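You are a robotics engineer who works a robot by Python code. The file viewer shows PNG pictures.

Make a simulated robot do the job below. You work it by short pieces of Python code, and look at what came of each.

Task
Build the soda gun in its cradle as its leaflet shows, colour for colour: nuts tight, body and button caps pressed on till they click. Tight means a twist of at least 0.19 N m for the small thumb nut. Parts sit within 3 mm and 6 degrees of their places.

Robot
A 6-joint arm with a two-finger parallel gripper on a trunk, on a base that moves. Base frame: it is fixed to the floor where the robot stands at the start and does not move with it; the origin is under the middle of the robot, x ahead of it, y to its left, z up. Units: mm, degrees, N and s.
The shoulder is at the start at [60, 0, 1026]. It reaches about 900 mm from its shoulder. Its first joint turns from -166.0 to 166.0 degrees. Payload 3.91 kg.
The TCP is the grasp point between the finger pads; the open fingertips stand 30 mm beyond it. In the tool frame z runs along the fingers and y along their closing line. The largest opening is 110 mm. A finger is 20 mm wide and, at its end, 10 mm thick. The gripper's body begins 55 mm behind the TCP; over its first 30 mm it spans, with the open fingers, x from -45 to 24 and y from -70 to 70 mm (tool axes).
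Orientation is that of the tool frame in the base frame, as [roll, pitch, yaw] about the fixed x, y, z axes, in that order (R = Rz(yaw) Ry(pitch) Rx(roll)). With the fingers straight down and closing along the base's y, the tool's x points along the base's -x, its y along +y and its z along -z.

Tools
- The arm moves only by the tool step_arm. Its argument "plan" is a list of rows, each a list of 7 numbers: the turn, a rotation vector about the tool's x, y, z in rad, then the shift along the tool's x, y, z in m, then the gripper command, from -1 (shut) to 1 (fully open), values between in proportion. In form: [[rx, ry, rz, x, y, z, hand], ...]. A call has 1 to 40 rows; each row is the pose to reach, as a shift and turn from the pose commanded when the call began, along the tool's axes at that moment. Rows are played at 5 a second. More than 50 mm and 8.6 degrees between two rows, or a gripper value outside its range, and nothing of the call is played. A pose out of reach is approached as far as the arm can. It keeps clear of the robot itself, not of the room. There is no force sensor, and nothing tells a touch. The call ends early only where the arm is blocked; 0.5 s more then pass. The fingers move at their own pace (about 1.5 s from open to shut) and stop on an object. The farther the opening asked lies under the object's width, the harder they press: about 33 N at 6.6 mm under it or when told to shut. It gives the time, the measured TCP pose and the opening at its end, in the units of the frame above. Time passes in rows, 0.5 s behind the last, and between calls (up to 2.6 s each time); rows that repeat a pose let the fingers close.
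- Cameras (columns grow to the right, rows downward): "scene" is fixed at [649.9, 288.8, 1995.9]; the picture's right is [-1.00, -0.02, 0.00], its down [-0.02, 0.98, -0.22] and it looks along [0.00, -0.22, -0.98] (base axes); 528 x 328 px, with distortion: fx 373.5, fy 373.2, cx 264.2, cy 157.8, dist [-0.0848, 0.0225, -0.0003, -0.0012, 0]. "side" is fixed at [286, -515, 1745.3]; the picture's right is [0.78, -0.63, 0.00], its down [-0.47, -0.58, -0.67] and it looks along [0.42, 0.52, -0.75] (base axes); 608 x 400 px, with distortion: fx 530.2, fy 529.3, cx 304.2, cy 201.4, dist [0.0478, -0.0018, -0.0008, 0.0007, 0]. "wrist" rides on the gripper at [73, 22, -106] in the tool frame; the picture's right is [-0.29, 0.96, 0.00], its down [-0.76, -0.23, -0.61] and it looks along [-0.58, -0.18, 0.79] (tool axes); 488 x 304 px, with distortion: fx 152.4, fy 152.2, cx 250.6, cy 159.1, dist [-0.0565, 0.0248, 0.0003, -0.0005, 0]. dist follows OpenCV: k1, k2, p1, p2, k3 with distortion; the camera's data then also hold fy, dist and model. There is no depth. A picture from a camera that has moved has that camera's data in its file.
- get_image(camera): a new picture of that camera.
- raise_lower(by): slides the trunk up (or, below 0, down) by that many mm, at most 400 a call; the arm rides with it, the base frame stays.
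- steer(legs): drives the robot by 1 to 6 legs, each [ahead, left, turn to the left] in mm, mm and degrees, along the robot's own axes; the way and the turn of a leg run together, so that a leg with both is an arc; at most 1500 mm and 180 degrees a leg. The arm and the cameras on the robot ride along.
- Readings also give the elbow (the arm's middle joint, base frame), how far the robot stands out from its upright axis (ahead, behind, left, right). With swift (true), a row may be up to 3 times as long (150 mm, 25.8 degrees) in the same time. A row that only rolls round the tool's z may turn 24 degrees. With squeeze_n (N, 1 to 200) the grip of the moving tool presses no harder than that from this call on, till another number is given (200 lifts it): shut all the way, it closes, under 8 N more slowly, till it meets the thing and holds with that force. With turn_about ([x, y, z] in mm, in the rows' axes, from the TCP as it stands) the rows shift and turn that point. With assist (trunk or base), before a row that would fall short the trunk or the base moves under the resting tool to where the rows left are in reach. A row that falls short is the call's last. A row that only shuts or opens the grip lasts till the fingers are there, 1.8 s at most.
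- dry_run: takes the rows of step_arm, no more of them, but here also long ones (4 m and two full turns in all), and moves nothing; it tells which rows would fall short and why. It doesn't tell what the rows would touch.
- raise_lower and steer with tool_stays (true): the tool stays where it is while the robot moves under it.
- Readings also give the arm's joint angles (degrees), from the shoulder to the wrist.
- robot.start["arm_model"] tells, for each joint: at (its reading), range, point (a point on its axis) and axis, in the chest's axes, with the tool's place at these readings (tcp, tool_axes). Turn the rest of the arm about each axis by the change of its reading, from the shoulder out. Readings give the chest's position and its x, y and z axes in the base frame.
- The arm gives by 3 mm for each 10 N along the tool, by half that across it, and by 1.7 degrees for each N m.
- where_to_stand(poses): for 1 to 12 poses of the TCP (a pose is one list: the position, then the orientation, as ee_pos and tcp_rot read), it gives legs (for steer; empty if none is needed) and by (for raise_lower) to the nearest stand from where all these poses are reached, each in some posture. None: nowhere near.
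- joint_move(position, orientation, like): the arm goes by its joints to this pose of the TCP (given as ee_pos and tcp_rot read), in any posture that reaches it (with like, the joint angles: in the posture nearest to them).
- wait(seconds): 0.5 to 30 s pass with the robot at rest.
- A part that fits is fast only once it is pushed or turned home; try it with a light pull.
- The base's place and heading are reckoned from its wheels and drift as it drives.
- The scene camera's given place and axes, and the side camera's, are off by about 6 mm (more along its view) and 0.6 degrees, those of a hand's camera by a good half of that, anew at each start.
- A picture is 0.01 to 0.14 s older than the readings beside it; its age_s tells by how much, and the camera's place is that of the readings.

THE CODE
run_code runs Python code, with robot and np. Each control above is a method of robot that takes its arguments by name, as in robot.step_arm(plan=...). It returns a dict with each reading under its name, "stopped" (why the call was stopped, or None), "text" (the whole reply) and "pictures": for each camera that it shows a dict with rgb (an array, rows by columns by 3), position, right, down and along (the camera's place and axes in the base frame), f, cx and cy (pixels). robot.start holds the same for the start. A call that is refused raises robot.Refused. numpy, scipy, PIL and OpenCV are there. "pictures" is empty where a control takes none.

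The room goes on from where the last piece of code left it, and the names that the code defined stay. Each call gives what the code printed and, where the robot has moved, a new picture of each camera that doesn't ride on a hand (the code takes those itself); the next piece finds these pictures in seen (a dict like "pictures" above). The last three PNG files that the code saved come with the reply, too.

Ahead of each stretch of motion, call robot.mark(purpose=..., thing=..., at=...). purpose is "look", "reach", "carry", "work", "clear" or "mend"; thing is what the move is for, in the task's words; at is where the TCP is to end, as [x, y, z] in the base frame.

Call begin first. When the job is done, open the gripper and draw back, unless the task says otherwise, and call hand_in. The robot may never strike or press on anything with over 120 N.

Request:
begin()

```text
The code runs in /workdir/runs/start0.
time_s: 0.0
ee_pos: [258.7, -221.7, 1162.6]
tcp_rot: [180.0, 0.0, 180.0]
grip_width: 110.0
joint angles: [48.1, -1.3, 0.0, 89.8, 0.0, 91.5, -48.1]
elbow: [35.5, 27.7, 1389.0]
trunk travel left (down, up): [-466.0, 124.0]
robot x, y, heading: [1.1, -2.8, 0.3]
stands out: [314.0, 296.0, 296.0, 296.0]
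chest position: [-0.5, 0.7, 1024.8]
chest axes: [[1.0, 0.0, 0.0], [0.0, 1.0, -0.0002], [0.0, 0.0002, 1.0]]
at 0 s; pictures: scene, side
```

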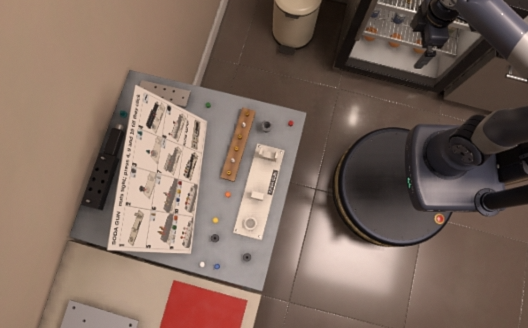

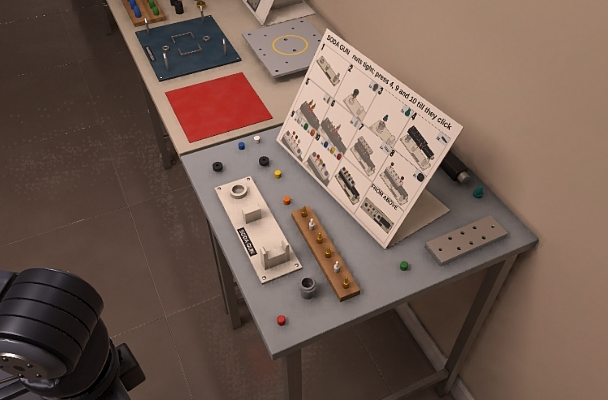

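```python
import cv2, json
from PIL import Image
print(robot.start.keys())
for k,v in robot.start.items():
    if k not in('pictures',): print(k, v)
P=robot.start['pictures']
for c,p in P.items():
    print(c,{k:v for k,v in p.items() if k!='rgb'})
def save(name,rgb,s=1,box=None):
    im=Image.fromarray(rgb)
    if box: im=im.crop(box)
    im=im.resize((int(im.width*s),int(im.height*s)),Image.BICUBIC)
    im.save(name)
save('a.png',P['scene']['rgb'],5,(60,50,320,300))
save('b.png',P['side']['rgb'],6,(265,20,475,255))
r=robot.get_image(camera='wrist')
print(r['text'])
save('c.png',r['pictures']['wrist']['rgb'],3)
```

```text
dict_keys(['stopped', 'text', 'time_s', 'ee_pos', 'tcp_rot', 'grip_width', 'joint angles', 'elbow', 'trunk travel left (down, up)', 'robot x, y, heading', 'stands out', 'chest position', 'chest axes', 'pictures', 'arm_model'])
stopped None
text time_s: 0.0
ee_pos: [258.7, -221.7, 1162.6]
tcp_rot: [180.0, 0.0, 180.0]
grip_width: 110.0
joint angles: [48.1, -1.3, 0.0, 89.8, 0.0, 91.5, -48.1]
elbow: [35.5, 27.7, 1389.0]
trunk travel left (down, up): [-466.0, 124.0]
robot x, y, heading: [1.1, -2.8, 0.3]
stands out: [314.0, 296.0, 296.0, 296.0]
chest position: [-0.5, 0.7, 1024.8]
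chest axes: [[1.0, 0.0, 0.0], [0.0, 1.0, -0.0002], [0.0, 0.0002, 1.0]]
time_s 0.0
ee_pos [258.7, -221.7, 1162.6]
tcp_rot [180.0, 0.0, 180.0]
grip_width 110.0
joint angles [48.1, -1.3, 0.0, 89.8, 0.0, 91.5, -48.1]
elbow [35.5, 27.7, 1389.0]
trunk travel left (down, up) [-466.0, 124.0]
robot x, y, heading [1.1, -2.8, 0.3]
stands out [314.0, 296.0, 296.0, 296.0]
chest position [-0.5, 0.7, 1024.8]
chest axes [[1.0, 0.0, 0.0], [0.0, 1.0, -0.0002], [0.0, 0.0002, 1.0]]
arm_model {'at': [48.08, -1.34, 0.0, 89.81, -0.01, 91.52, -48.06], 'range': [[-164.0, 164.0], [-84.0, 118.0], [0.0, 0.0], [2.0, 152.0], [-164.0, 164.0], [-115.0, 115.0], [-172.0, 172.0]], 'point': [[60.0, -0.1, -165.5], [60.0, -0.2, 0.2], [58.3, 1.7, 109.3], [34.3, 28.4, 363.4], [106.7, -52.2, 336.2], [259.2, -222.1, 342.3], [259.2, -222.1, 272.3]], 'axis': [[0.0, 0.0002, -1.0], [0.7441, 0.668, 0.0001], [0.0, 0.0, 0.0], [0.7441, 0.668, 0.0001], [0.6678, -0.7439, 0.0266], [0.7441, 0.668, -0.0001], [-0.0001, -0.0001, -1.0]], 'slides': [False, False, False, False, False, False, False], 'tcp': [259.2, -222.1, 137.3], 'tool_axes': [[-1.0, 0.0004, 0.0001], [0.0004, 1.0, -0.0001], [-0.0001, -0.0001, -1.0]]}
scene {'position': array([ 649.9,  288.8, 1995.9]), 'right': array([-0.9998, -0.021 ,  0.    ]), 'down': array([-0.0205,  0.9752, -0.2203]), 'along': array([ 0.0046, -0.2202, -0.9754]), 'f': 373.5, 'cx': 264.2, 'cy': 157.8, 'fy': 373.2, 'dist': array([-0.0848,  0.0225, -0.0003, -0.0012,  0.    ]), 'model': 'radial', 'age_s': 0.088}
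wrist {'position': array([ 186. , -198.7, 1268.8]), 'right': array([2.910e-01, 9.567e-01, 2.000e-04]), 'down': array([ 0.7599, -0.2314,  0.6074]), 'along': array([ 0.5812, -0.1766, -0.7944]), 'f': 152.4, 'cx': 250.6, 'cy': 159.1, 'fy': 152.2, 'dist': array([-0.0565,  0.0248,  0.0003, -0.0005,  0.    ]), 'model': 'radial', 'age_s': 0.095}
side {'position': array([ 286. , -515. , 1745.3]), 'right': array([ 0.7786, -0.6275,  0.    ]), 'down': array([-0.4683, -0.5811, -0.6656]), 'along': array([ 0.4177,  0.5182, -0.7463]), 'f': 530.2, 'cx': 304.2, 'cy': 201.4, 'fy': 529.3, 'dist': array([ 0.0478, -0.0018, -0.0008,  0.0007,  0.    ]), 'model': 'radial', 'age_s': 0.101}
taken
at 0 s; pictures: a.png, b.png, c.png
```

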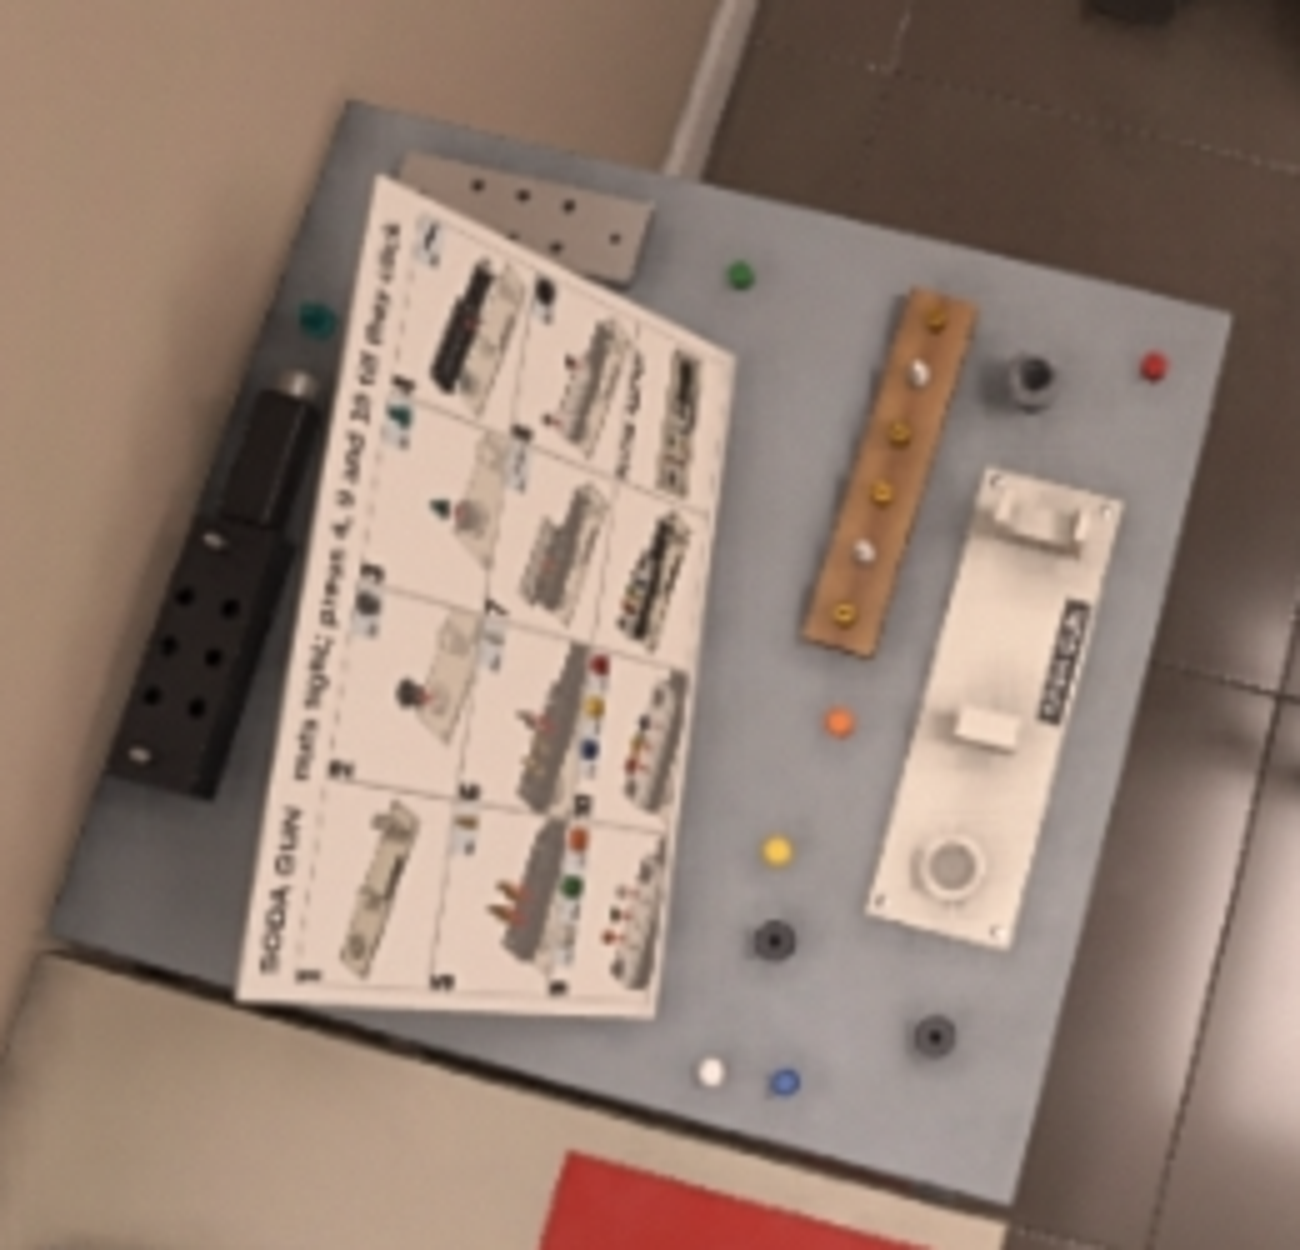

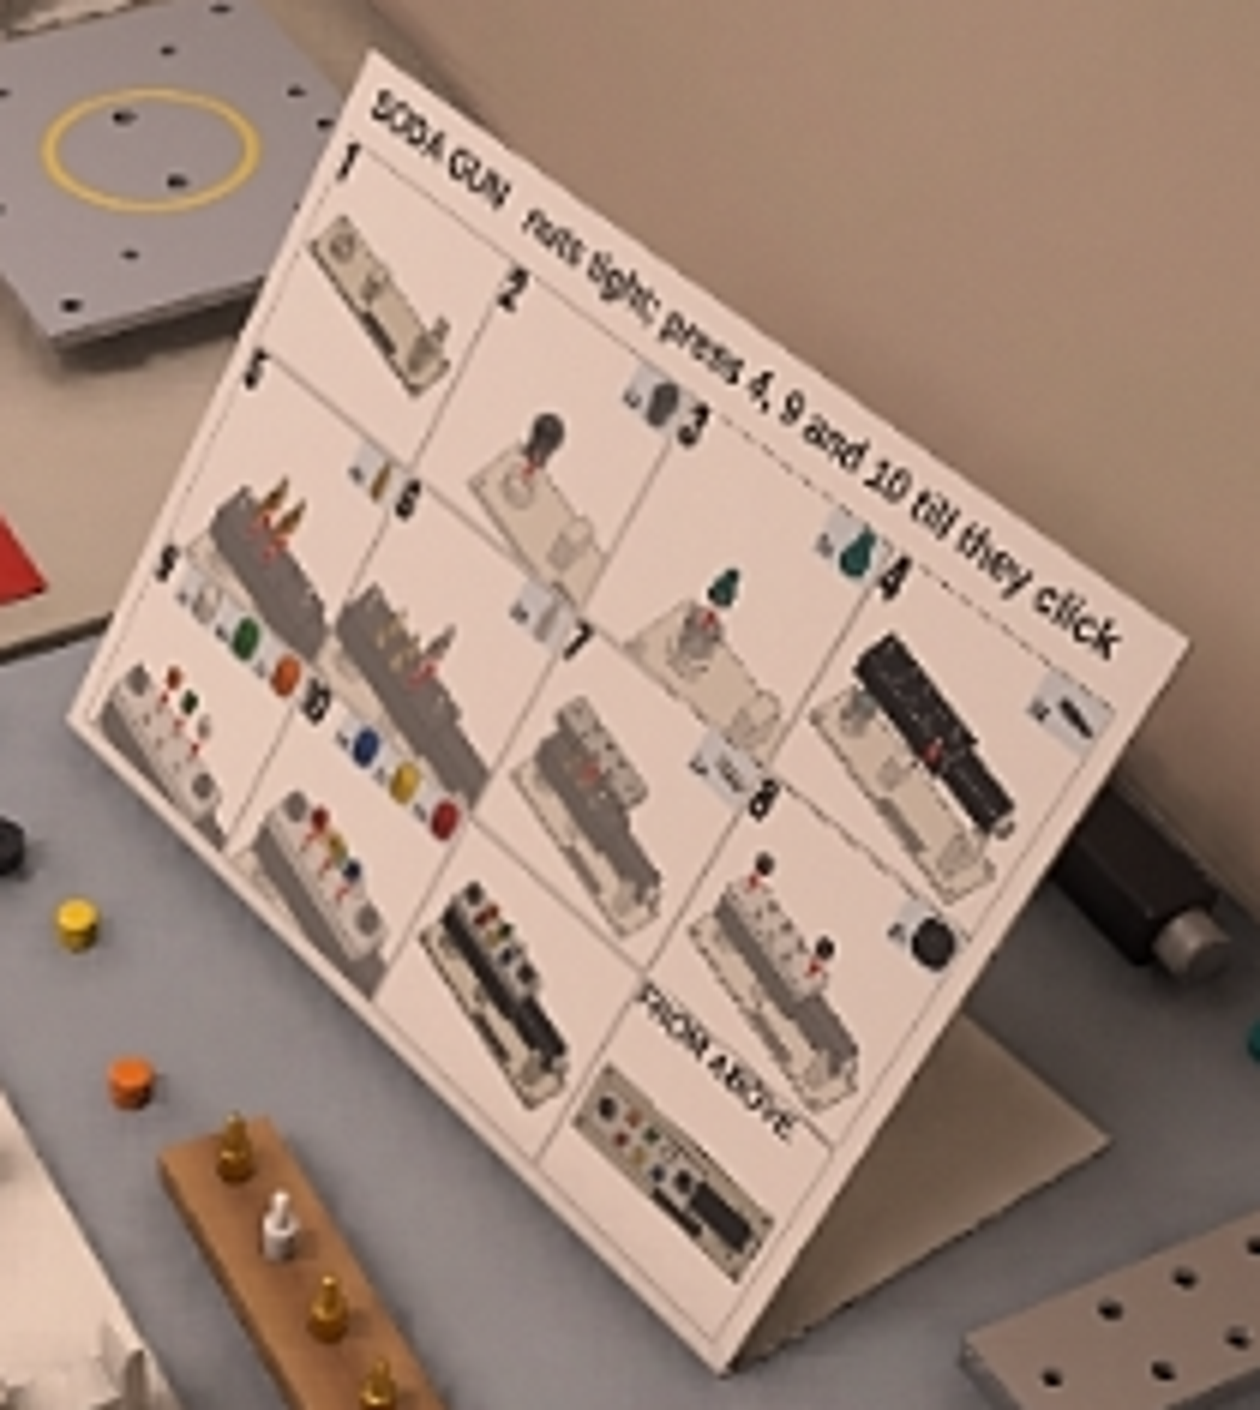

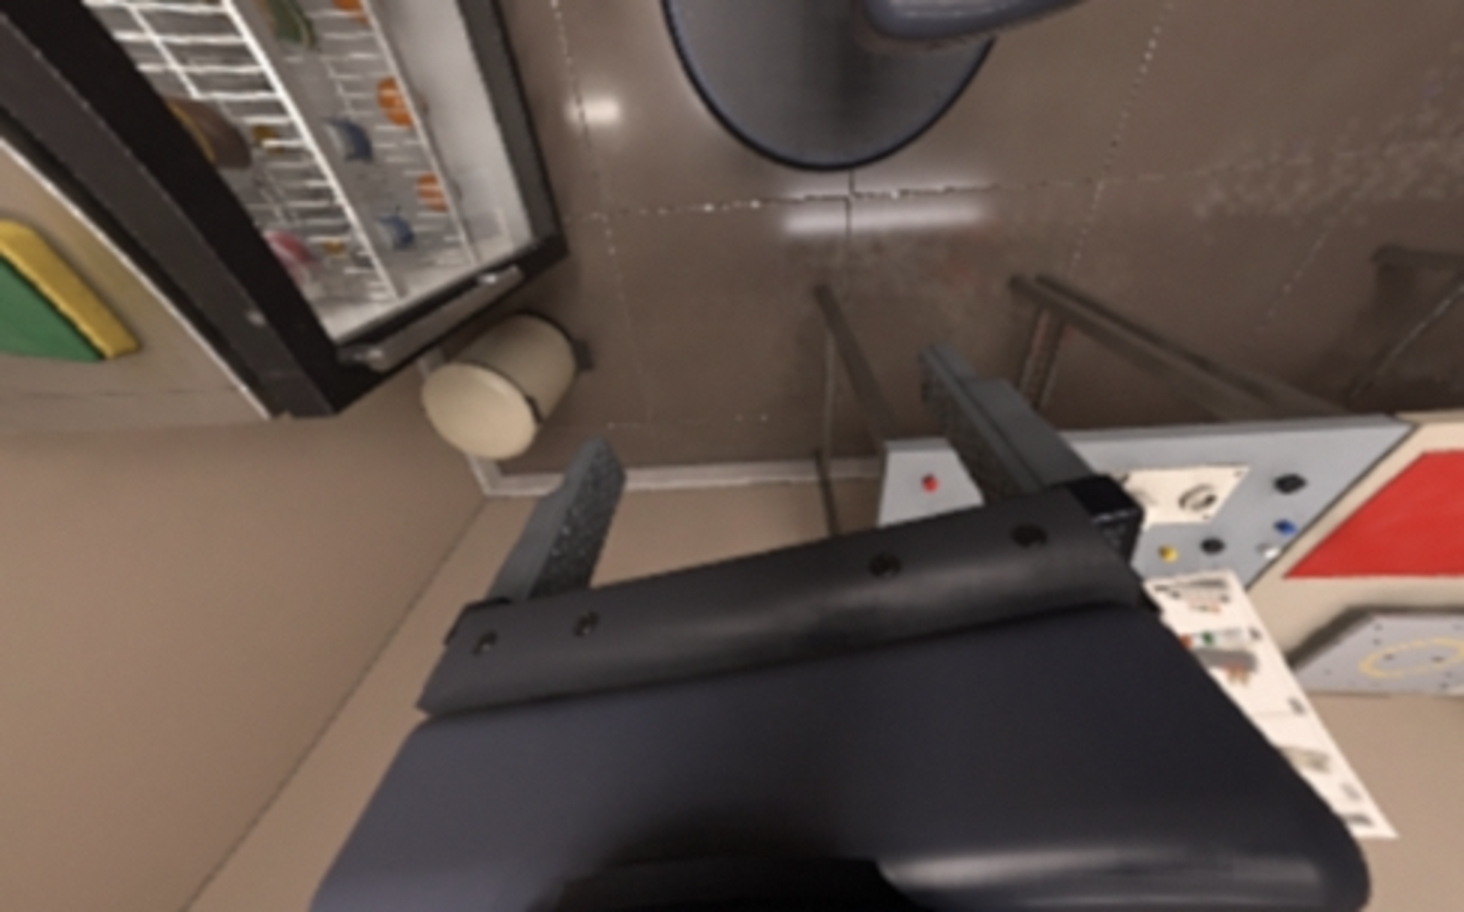

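```python
from scipy.spatial.transform import Rotation as Rot
def grab(cam,n=8):
    acc=None
    for i in range(n):
        p=robot.get_image(camera=cam)['pictures'][cam]
        acc=p['rgb'].astype(float) if acc is None else acc+p['rgb']
    p=dict(p); p['f64']=acc/n; p['rgb']=np.clip(acc/n+.5,0,255).astype(np.uint8)
    return p
def Kof(p): return np.array([[p['f'],0,p['cx']],[0,p['fy'],p['cy']],[0,0,1.]])
def Rof(p): return np.array([p['right'],p['down'],p['along']],float)
def proj(p,X):
    X=np.atleast_2d(np.array(X,float))
    c=(X-p['position'])@Rof(p).T
    x=c[:,0]/c[:,2];y=c[:,1]/c[:,2]
    k1,k2,p1,p2,k3=p['dist'];r2=x*x+y*y
    f=1+k1*r2+k2*r2*r2+k3*r2**3
    xd=x*f+2*p1*x*y+p2*(r2+2*x*x); yd=y*f+p1*(r2+2*y*y)+2*p2*x*y
    return np.stack([p['f']*xd+p['cx'],p['fy']*yd+p['cy']],1)
def ray(p,uv):
    uv=np.atleast_2d(np.array(uv,float))
    n=cv2.undistortPointsIter(uv.reshape(-1,1,2),Kof(p),np.array(p['dist'],float),None,None,(3,100,1e-9)).reshape(-1,2)
    d=np.c_[n,np.ones(len(n))]@Rof(p)
    return d/np.linalg.norm(d,axis=1,keepdims=True)
def onz(p,uv,z):
    d=ray(p,uv); t=(z-p['position'][2])/d[:,2]
    return p['position']+d*t[:,None]
def tri(obs):
    A=np.zeros((3,3));b=np.zeros(3);L=[]
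    for p,uv in obs:
        d=ray(p,uv)[0];M=np.eye(3)-np.outer(d,d);A+=M;b+=M@p['position'];L.append((M,p['position']))
    X=np.linalg.solve(A,b)
    return X,[round(float(np.linalg.norm(M@(X-o))),1) for M,o in L]
np.set_printoptions(precision=1,suppress=True,linewidth=150)
S0=grab('scene',16);D0=grab('side',16)
print(robot.get_image(camera='side')['text'])
def zoomuv(x,y,s,box): return (box[0]+x/s-0.5, box[1]+y/s-0.5)
sc=lambda x,y: zoomuv(x,y,5,(60,50)); sd=lambda x,y: zoomuv(x,y,6,(265,20))
for n,a,b in [('TL',sc(237,998),sd(372,48)),('TR',sc(378,175),sd(1190,640)),('BR',sc(736,355),sd(725,1375)),('BL',sc(655,1020),sd(67,718)),('yellow',sc(778,850),sd(77,915)),('orange',sc(840,722),sd(131,1075))]:
    print(n,tri([(S0,a),(D0,b)]))
src=np.float32([sd(372,48),sd(1190,640),sd(725,1375),sd(67,718)])
W,H=1600,1200
Hm=cv2.getPerspectiveTransform(src,np.float32([[0,0],[W,0],[W,H],[0,H]]))
im=cv2.warpPerspective(D0['f64'].astype(np.float32),Hm,(W,H),flags=cv2.INTER_LANCZOS4)
Image.fromarray(np.clip(im,0,255).astype(np.uint8)).save('a.png')
save('b.png',D0['rgb'],5,(175,120,420,370))
save('c.png',D0['rgb'],7,(390,130,550,290))
```

```text
taken
TL (array([1022. ,  316.7, 1100.1]), [0.2, 0.2])
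TR (array([ 996.1, -103.9, 1097.2]), [0.6, 0.6])
BR (array([846.4, -95.2, 832.7]), [0.2, 0.2])
BL (array([872.6, 329.5, 835.6]), [0.0, 0.0])
yellow (array([801. , 225.7, 842.7]), [0.6, 0.6])
orange (array([766.5, 145.7, 840.1]), [0.6, 0.6])
at 0 s; pictures: a.png, b.png, c.png
```

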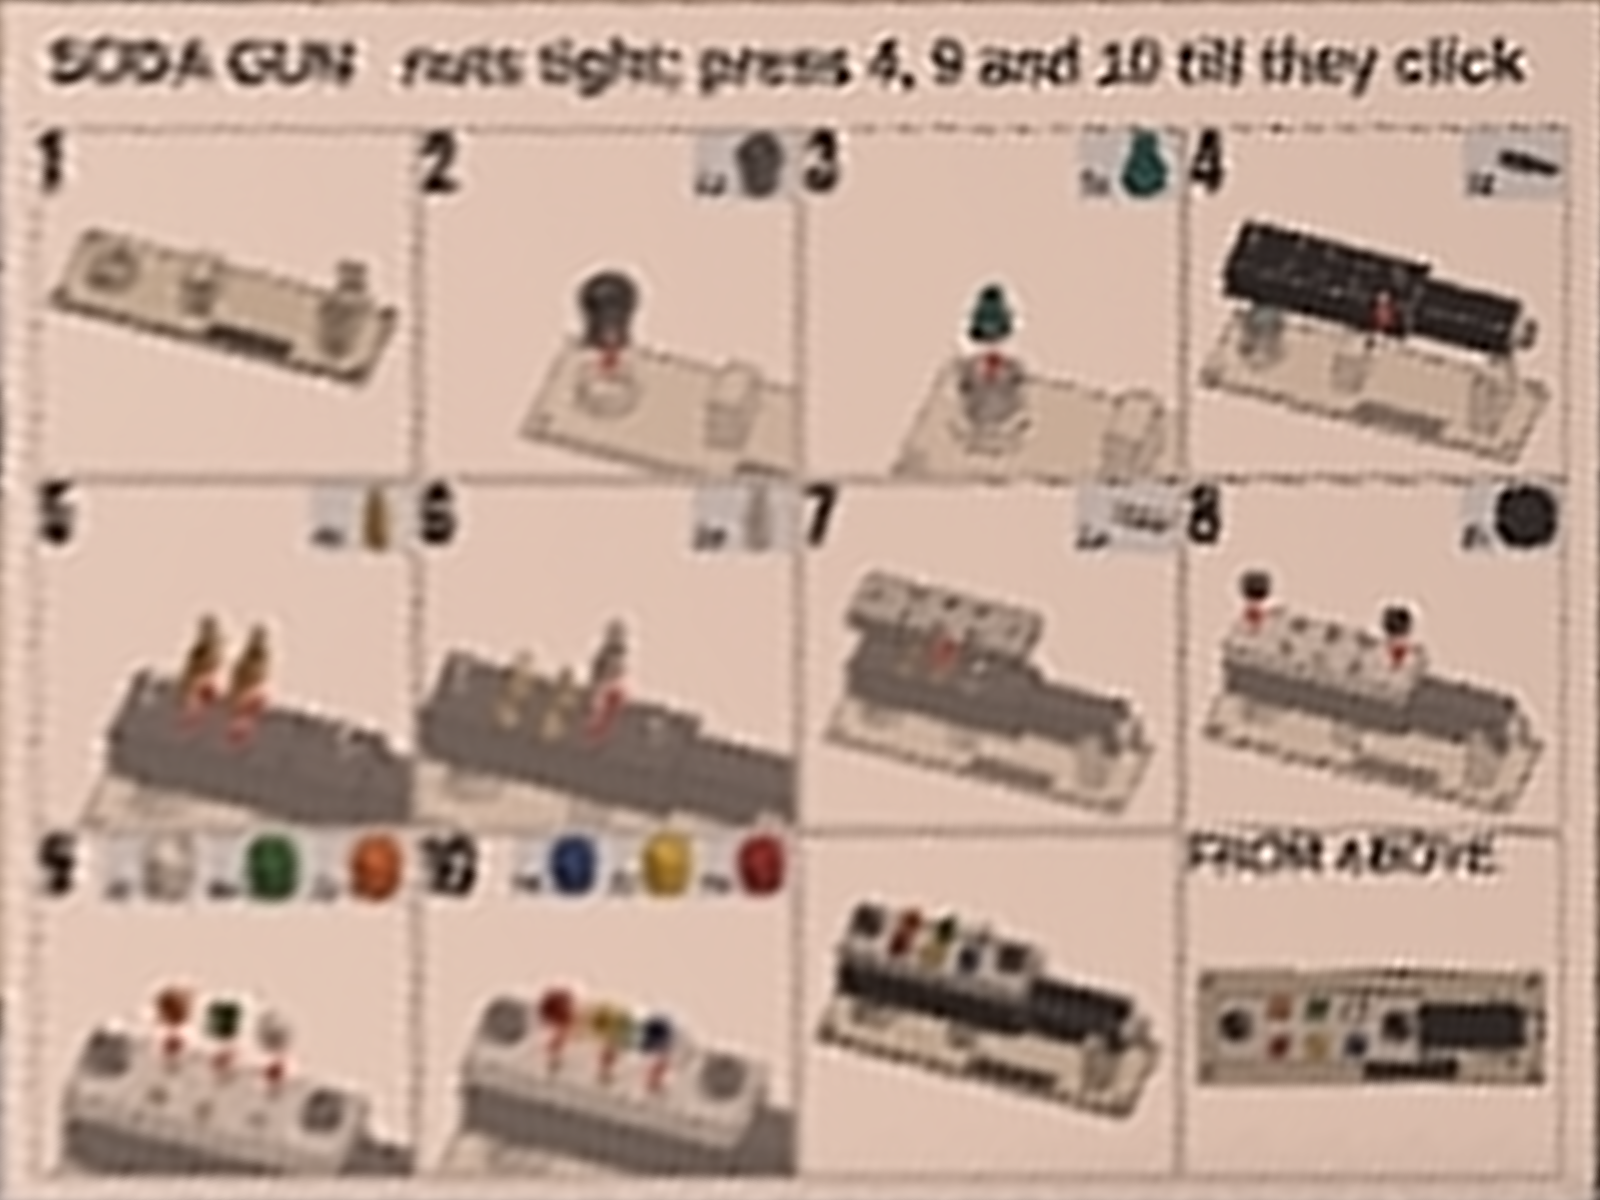

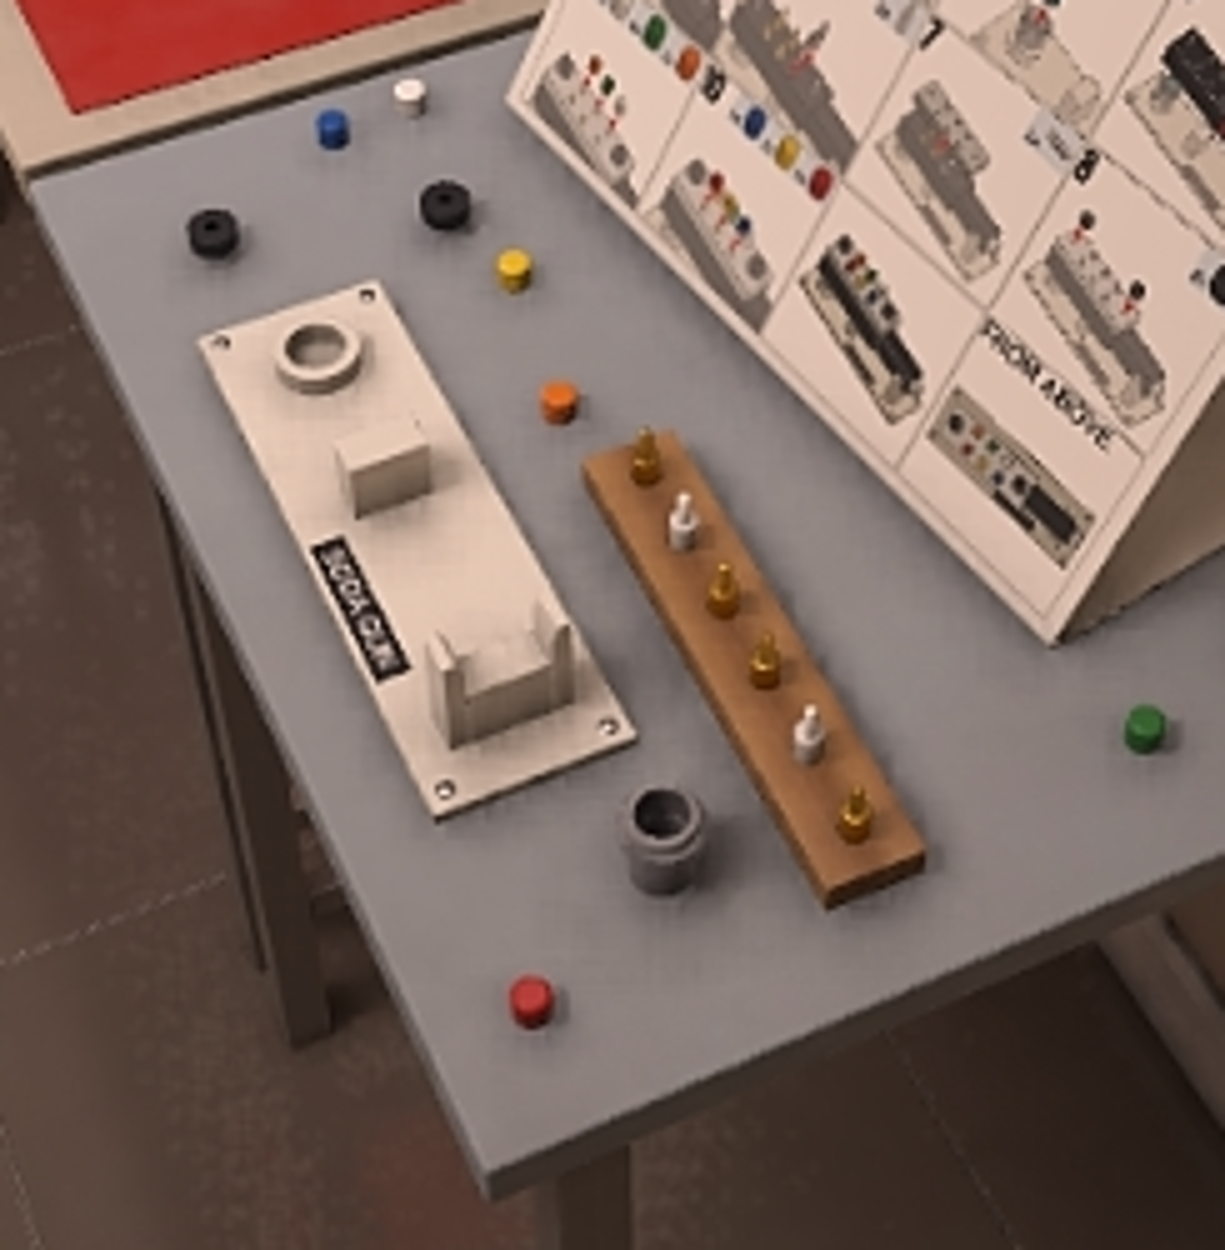

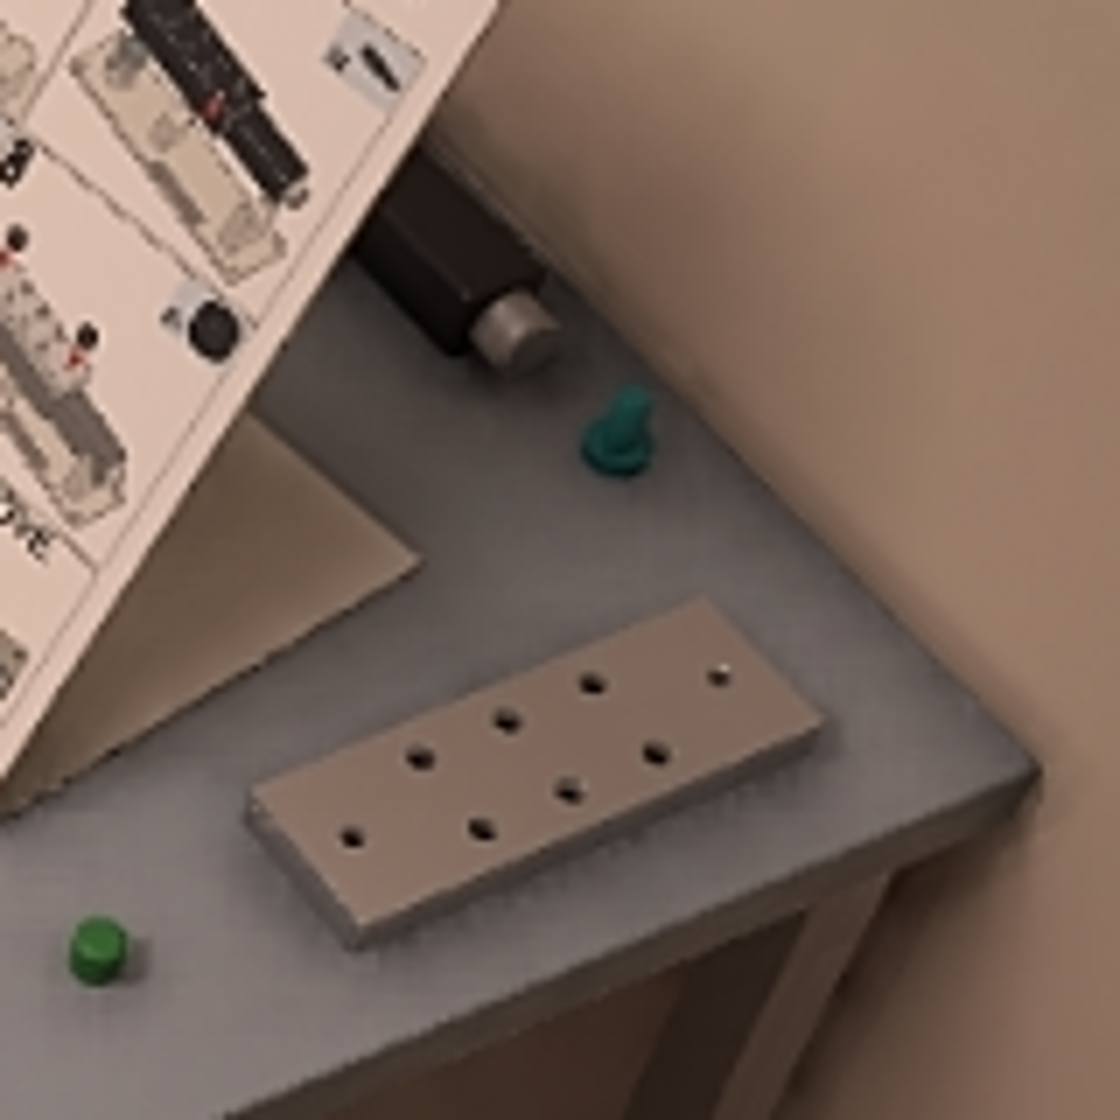

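```python
sb=lambda x,y: zoomuv(x,y,5,(175,120)); sc7=lambda x,y: zoomuv(x,y,7,(390,130))
pts={
'tab_nearL':(sc(1013,1203),sb(30,182)),'tab_nearR':(sc(1232,315),sb(487,1172)),'tab_farR':(sc(348,100),sc7(1042,768)),
'red':(sc(1154,366),sb(531,995)),'green':(sc(740,274),sb(1145,722)),'blue':(sc(785,1083),sb(333,124)),'white':(sc(711,1072),sb(409,92)),
'yellow':(sc(778,850),sb(514,264)),'orange':(sc(840,722),sb(559,396)),
'nut1':(sc(935,1037),sb(213,226)),'nut2':(sc(774,941),sb(445,199)),
'nozzle':(sc(1036,374),sb(662,813)),'ring':(sc(951,868),sb(319,346)),
'scr1':(sc(879,902),sb(367,294)),'scr2':(sc(997,932),sb(220,343)),'scr3':(sc(1105,512),sb(445,790)),'scr4':(sc(996,482),sb(608,726)),
'v1':(sc(843,613),sb(646,432)),'v2':(sc(864,550),sb(683,497)),'v3':(sc(881,491),sb(724,567)),'v4':(sc(899,432),sb(766,637)),'v5':(sc(919,371),sb(811,709)),'v6':(sc(936,316),sb(858,790)),
'plate_h0':(sc(615,238),sc7(352,837)),'plate_h1':(sc(569,205),sc7(482,829)),'plate_h2':(sc(523,195),sc7(568,791)),'plate_h3':(sc(477,186),sc7(656,753)),'plate_h4':(sc(556,247),sc7(420,758)),
'diff':(sc(313,318),sc7(632,398)),'hose':(sc(298,375),sc7(533,340)),
}
X0={}
for n,(a,b) in pts.items():
    X,e=tri([(S0,a),(D0,b)]);X0[n]=X;print(n,X,e)
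def plan(p,z,x0,x1,y0,y1,s,name=None,key='rgb'):
    xs=np.arange(x1,x0,-1/s);ys=np.arange(y1,y0,-1/s)
    G=np.stack(np.meshgrid(xs,ys,indexing='ij'),-1).reshape(-1,2)
    uv=proj(p,np.c_[G,np.full(len(G),z)]).reshape(len(xs),len(ys),2).astype(np.float32)
    im=cv2.remap(p[key],uv[...,0],uv[...,1],cv2.INTER_CUBIC)
    return im
im=plan(S0,830,520,1260,-260,520,1.8)
Image.fromarray(im).save('a.png')
g=np.clip((S0['f64']/255)**0.55*255,0,255).astype(np.uint8)
save('b.png',g,10,(66,100,150,220))
```

```text
tab_nearL [652.9 431.8 831.3] [0.1, 0.1]
tab_nearR [ 519.2 -132.4  823.3] [1.2, 1.2]
tab_farR [1128.6 -279.3  822.7] [0.2, 0.2]
red [571.7 -91.  837.4] [1.4, 1.4]
green [ 845.5 -149.3  837.8] [0.5, 0.5]
blue [790.8 364.6 839.7] [0.6, 0.6]
white [835.  359.5 840.4] [1.2, 1.2]
yellow [801.  225.7 841.7] [0.7, 0.7]
orange [766.4 145.7 840. ] [0.6, 0.6]
nut1 [701.2 335.2 844.9] [0.7, 0.7]
nut2 [800.4 280.7 844.2] [0.9, 0.9]
nozzle [649.  -74.1 868.5] [0.7, 0.7]
ring [694.6 234.4 848. ] [0.5, 0.5]
scr1 [737.2 256.  838.1] [1.8, 1.8]
scr2 [664.9 272.4 838.6] [1.6, 1.6]
scr3 [602.1   6.8 834.3] [1.7, 1.7]
scr4 [672.5 -11.1 836.2] [1.5, 1.5]
v1 [765.2  82.  871.9] [0.5, 0.5]
v2 [753.8  42.5 872.9] [0.5, 0.5]
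v3 [744.8   4.  869.6] [0.3, 0.3]
v4 [735.  -34.5 869. ] [0.3, 0.3]
v5 [724.  -74.4 871.4] [0.7, 0.7]
v6 [ 714.8 -112.9  867.1] [0.8, 0.8]
plate_h0 [ 929.6 -171.9  841.8] [0.2, 0.2]
plate_h1 [ 961.9 -194.5  842.5] [0.4, 0.4]
plate_h2 [ 993.4 -201.2  842.4] [0.4, 0.4]
plate_h3 [1025.8 -208.   841.6] [0.1, 0.1]
plate_h4 [ 968.3 -164.8  842.1] [0.2, 0.2]
diff [1125.5 -111.5  852.4] [3.3, 3.3]
hose [1130.4  -72.   846.8] [0.1, 0.1]
at 0 s; pictures: a.png, b.png
```

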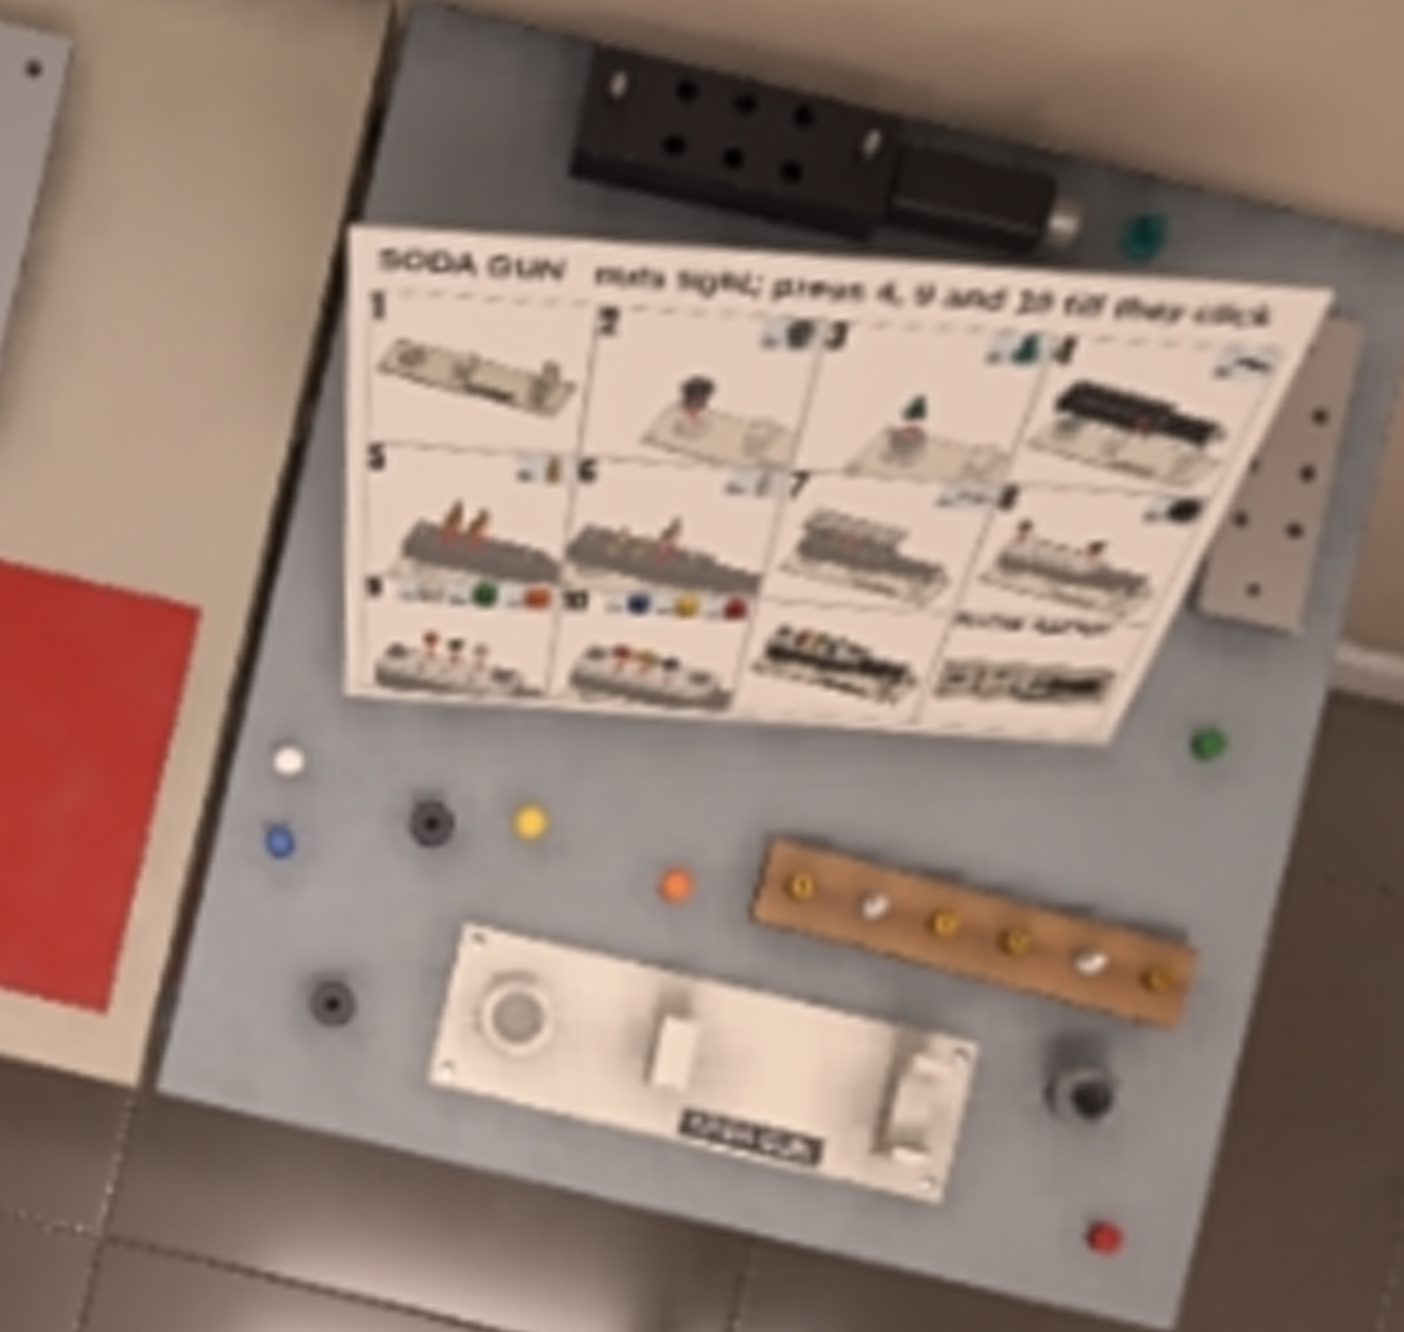

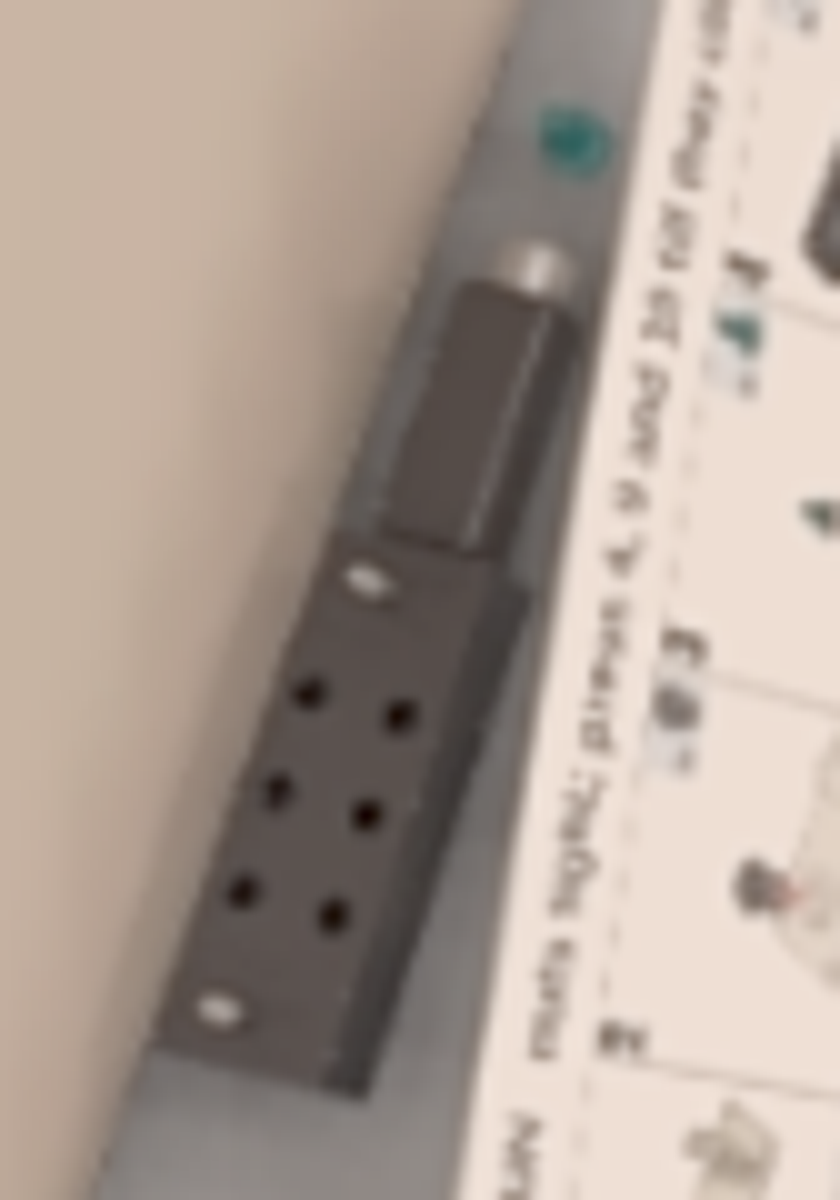

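```python
th=np.radians(-13.4)
U=np.array([np.cos(th),np.sin(th),0]);V=np.array([-np.sin(th),np.cos(th),0]);Z=np.array([0,0,1.])
RT=np.array([U,V,Z])
def T(X): return np.array(X,float)@RT.T
def B(X): return np.array(X,float)@RT
for n,X in X0.items(): print(n,T(X))
def planT(p,z,u0,u1,v0,v1,s,grid=100,gam=0.7):
    us=np.arange(u1,u0,-1/s);vs=np.arange(v1,v0,-1/s)
    G=np.stack(np.meshgrid(us,vs,indexing='ij'),-1).reshape(-1,2)
    Xw=B(np.c_[G,np.full(len(G),z)])
    c=(Xw-p['position'])@Rof(p).T
    uv=proj(p,Xw); bad=(c[:,2]<=0)|(np.hypot(c[:,0],c[:,1])>2.2*c[:,2]); uv[bad]=-10
    uv=uv.reshape(len(us),len(vs),2).astype(np.float32)
    src=(np.clip(p['f64'] if 'f64' in p else p['rgb'],0,255)/255)**gam*255
    im=np.clip(cv2.remap(src.astype(np.float32),uv[...,0],uv[...,1],cv2.INTER_CUBIC),0,255).astype(np.uint8).copy()
    if grid:
        for u in np.arange(np.ceil(u0/grid)*grid,u1,grid):
            r=int(round((u1-u)*s)); cv2.line(im,(0,r),(im.shape[1],r),(0,255,255),1); cv2.putText(im,str(int(u)),(2,r-2),0,0.45,(255,255,0),1)
        for v in np.arange(np.ceil(v0/grid)*grid,v1,grid):
            c=int(round((v1-v)*s)); cv2.line(im,(c,0),(c,im.shape[0]),(0,255,255),1); cv2.putText(im,str(int(v)),(c+2,12),0,0.45,(255,255,0),1)
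    return im
Image.fromarray(planT(S0,0,-500,1400,-1100,900,0.7,200)).save('a.png')
Image.fromarray(planT(D0,0,300,1500,-400,1200,0.8,200)).save('b.png')
W0=grab('wrist',8)
Image.fromarray(planT(W0,0,-300,1500,-1400,900,0.6,200)).save('c.png')
```

```text
tab_nearL [535.1 571.3 831.3]
tab_nearR [535.7  -8.5 823.3]
tab_farR [1162.6  -10.1  822.7]
red [577.2  43.9 837.4]
green [857.1  50.7 837.8]
blue [684.8 537.9 839.7]
white [729.  543.3 840.4]
yellow [726.9 405.2 841.7]
orange [711.8 319.3 840. ]
nut1 [604.4 488.5 844.9]
nut2 [713.6 458.6 844.2]
nozzle [648.5  78.3 868.5]
ring [621.4 389.  848. ]
scr1 [657.8 419.9 838.1]
scr2 [583.6 419.1 838.6]
scr3 [584.1 146.2 834.3]
scr4 [656.7 145.1 836.2]
v1 [725.3 257.1 871.9]
v2 [723.4 216.  872.9]
v3 [723.6 176.5 869.6]
v4 [723.  136.7 869. ]
v5 [721.5  95.5 871.4]
v6 [721.5  55.9 867.1]
plate_h0 [944.1  48.2 841.8]
plate_h1 [980.7  33.7 842.5]
plate_h2 [1013.    34.5  842.4]
plate_h3 [1046.    35.4  841.6]
plate_h4 [980.2  64.1 842.1]
diff [1120.7  152.3  852.4]
hose [1116.3  191.9  846.8]
at 0 s; pictures: a.png, b.png, c.png
```

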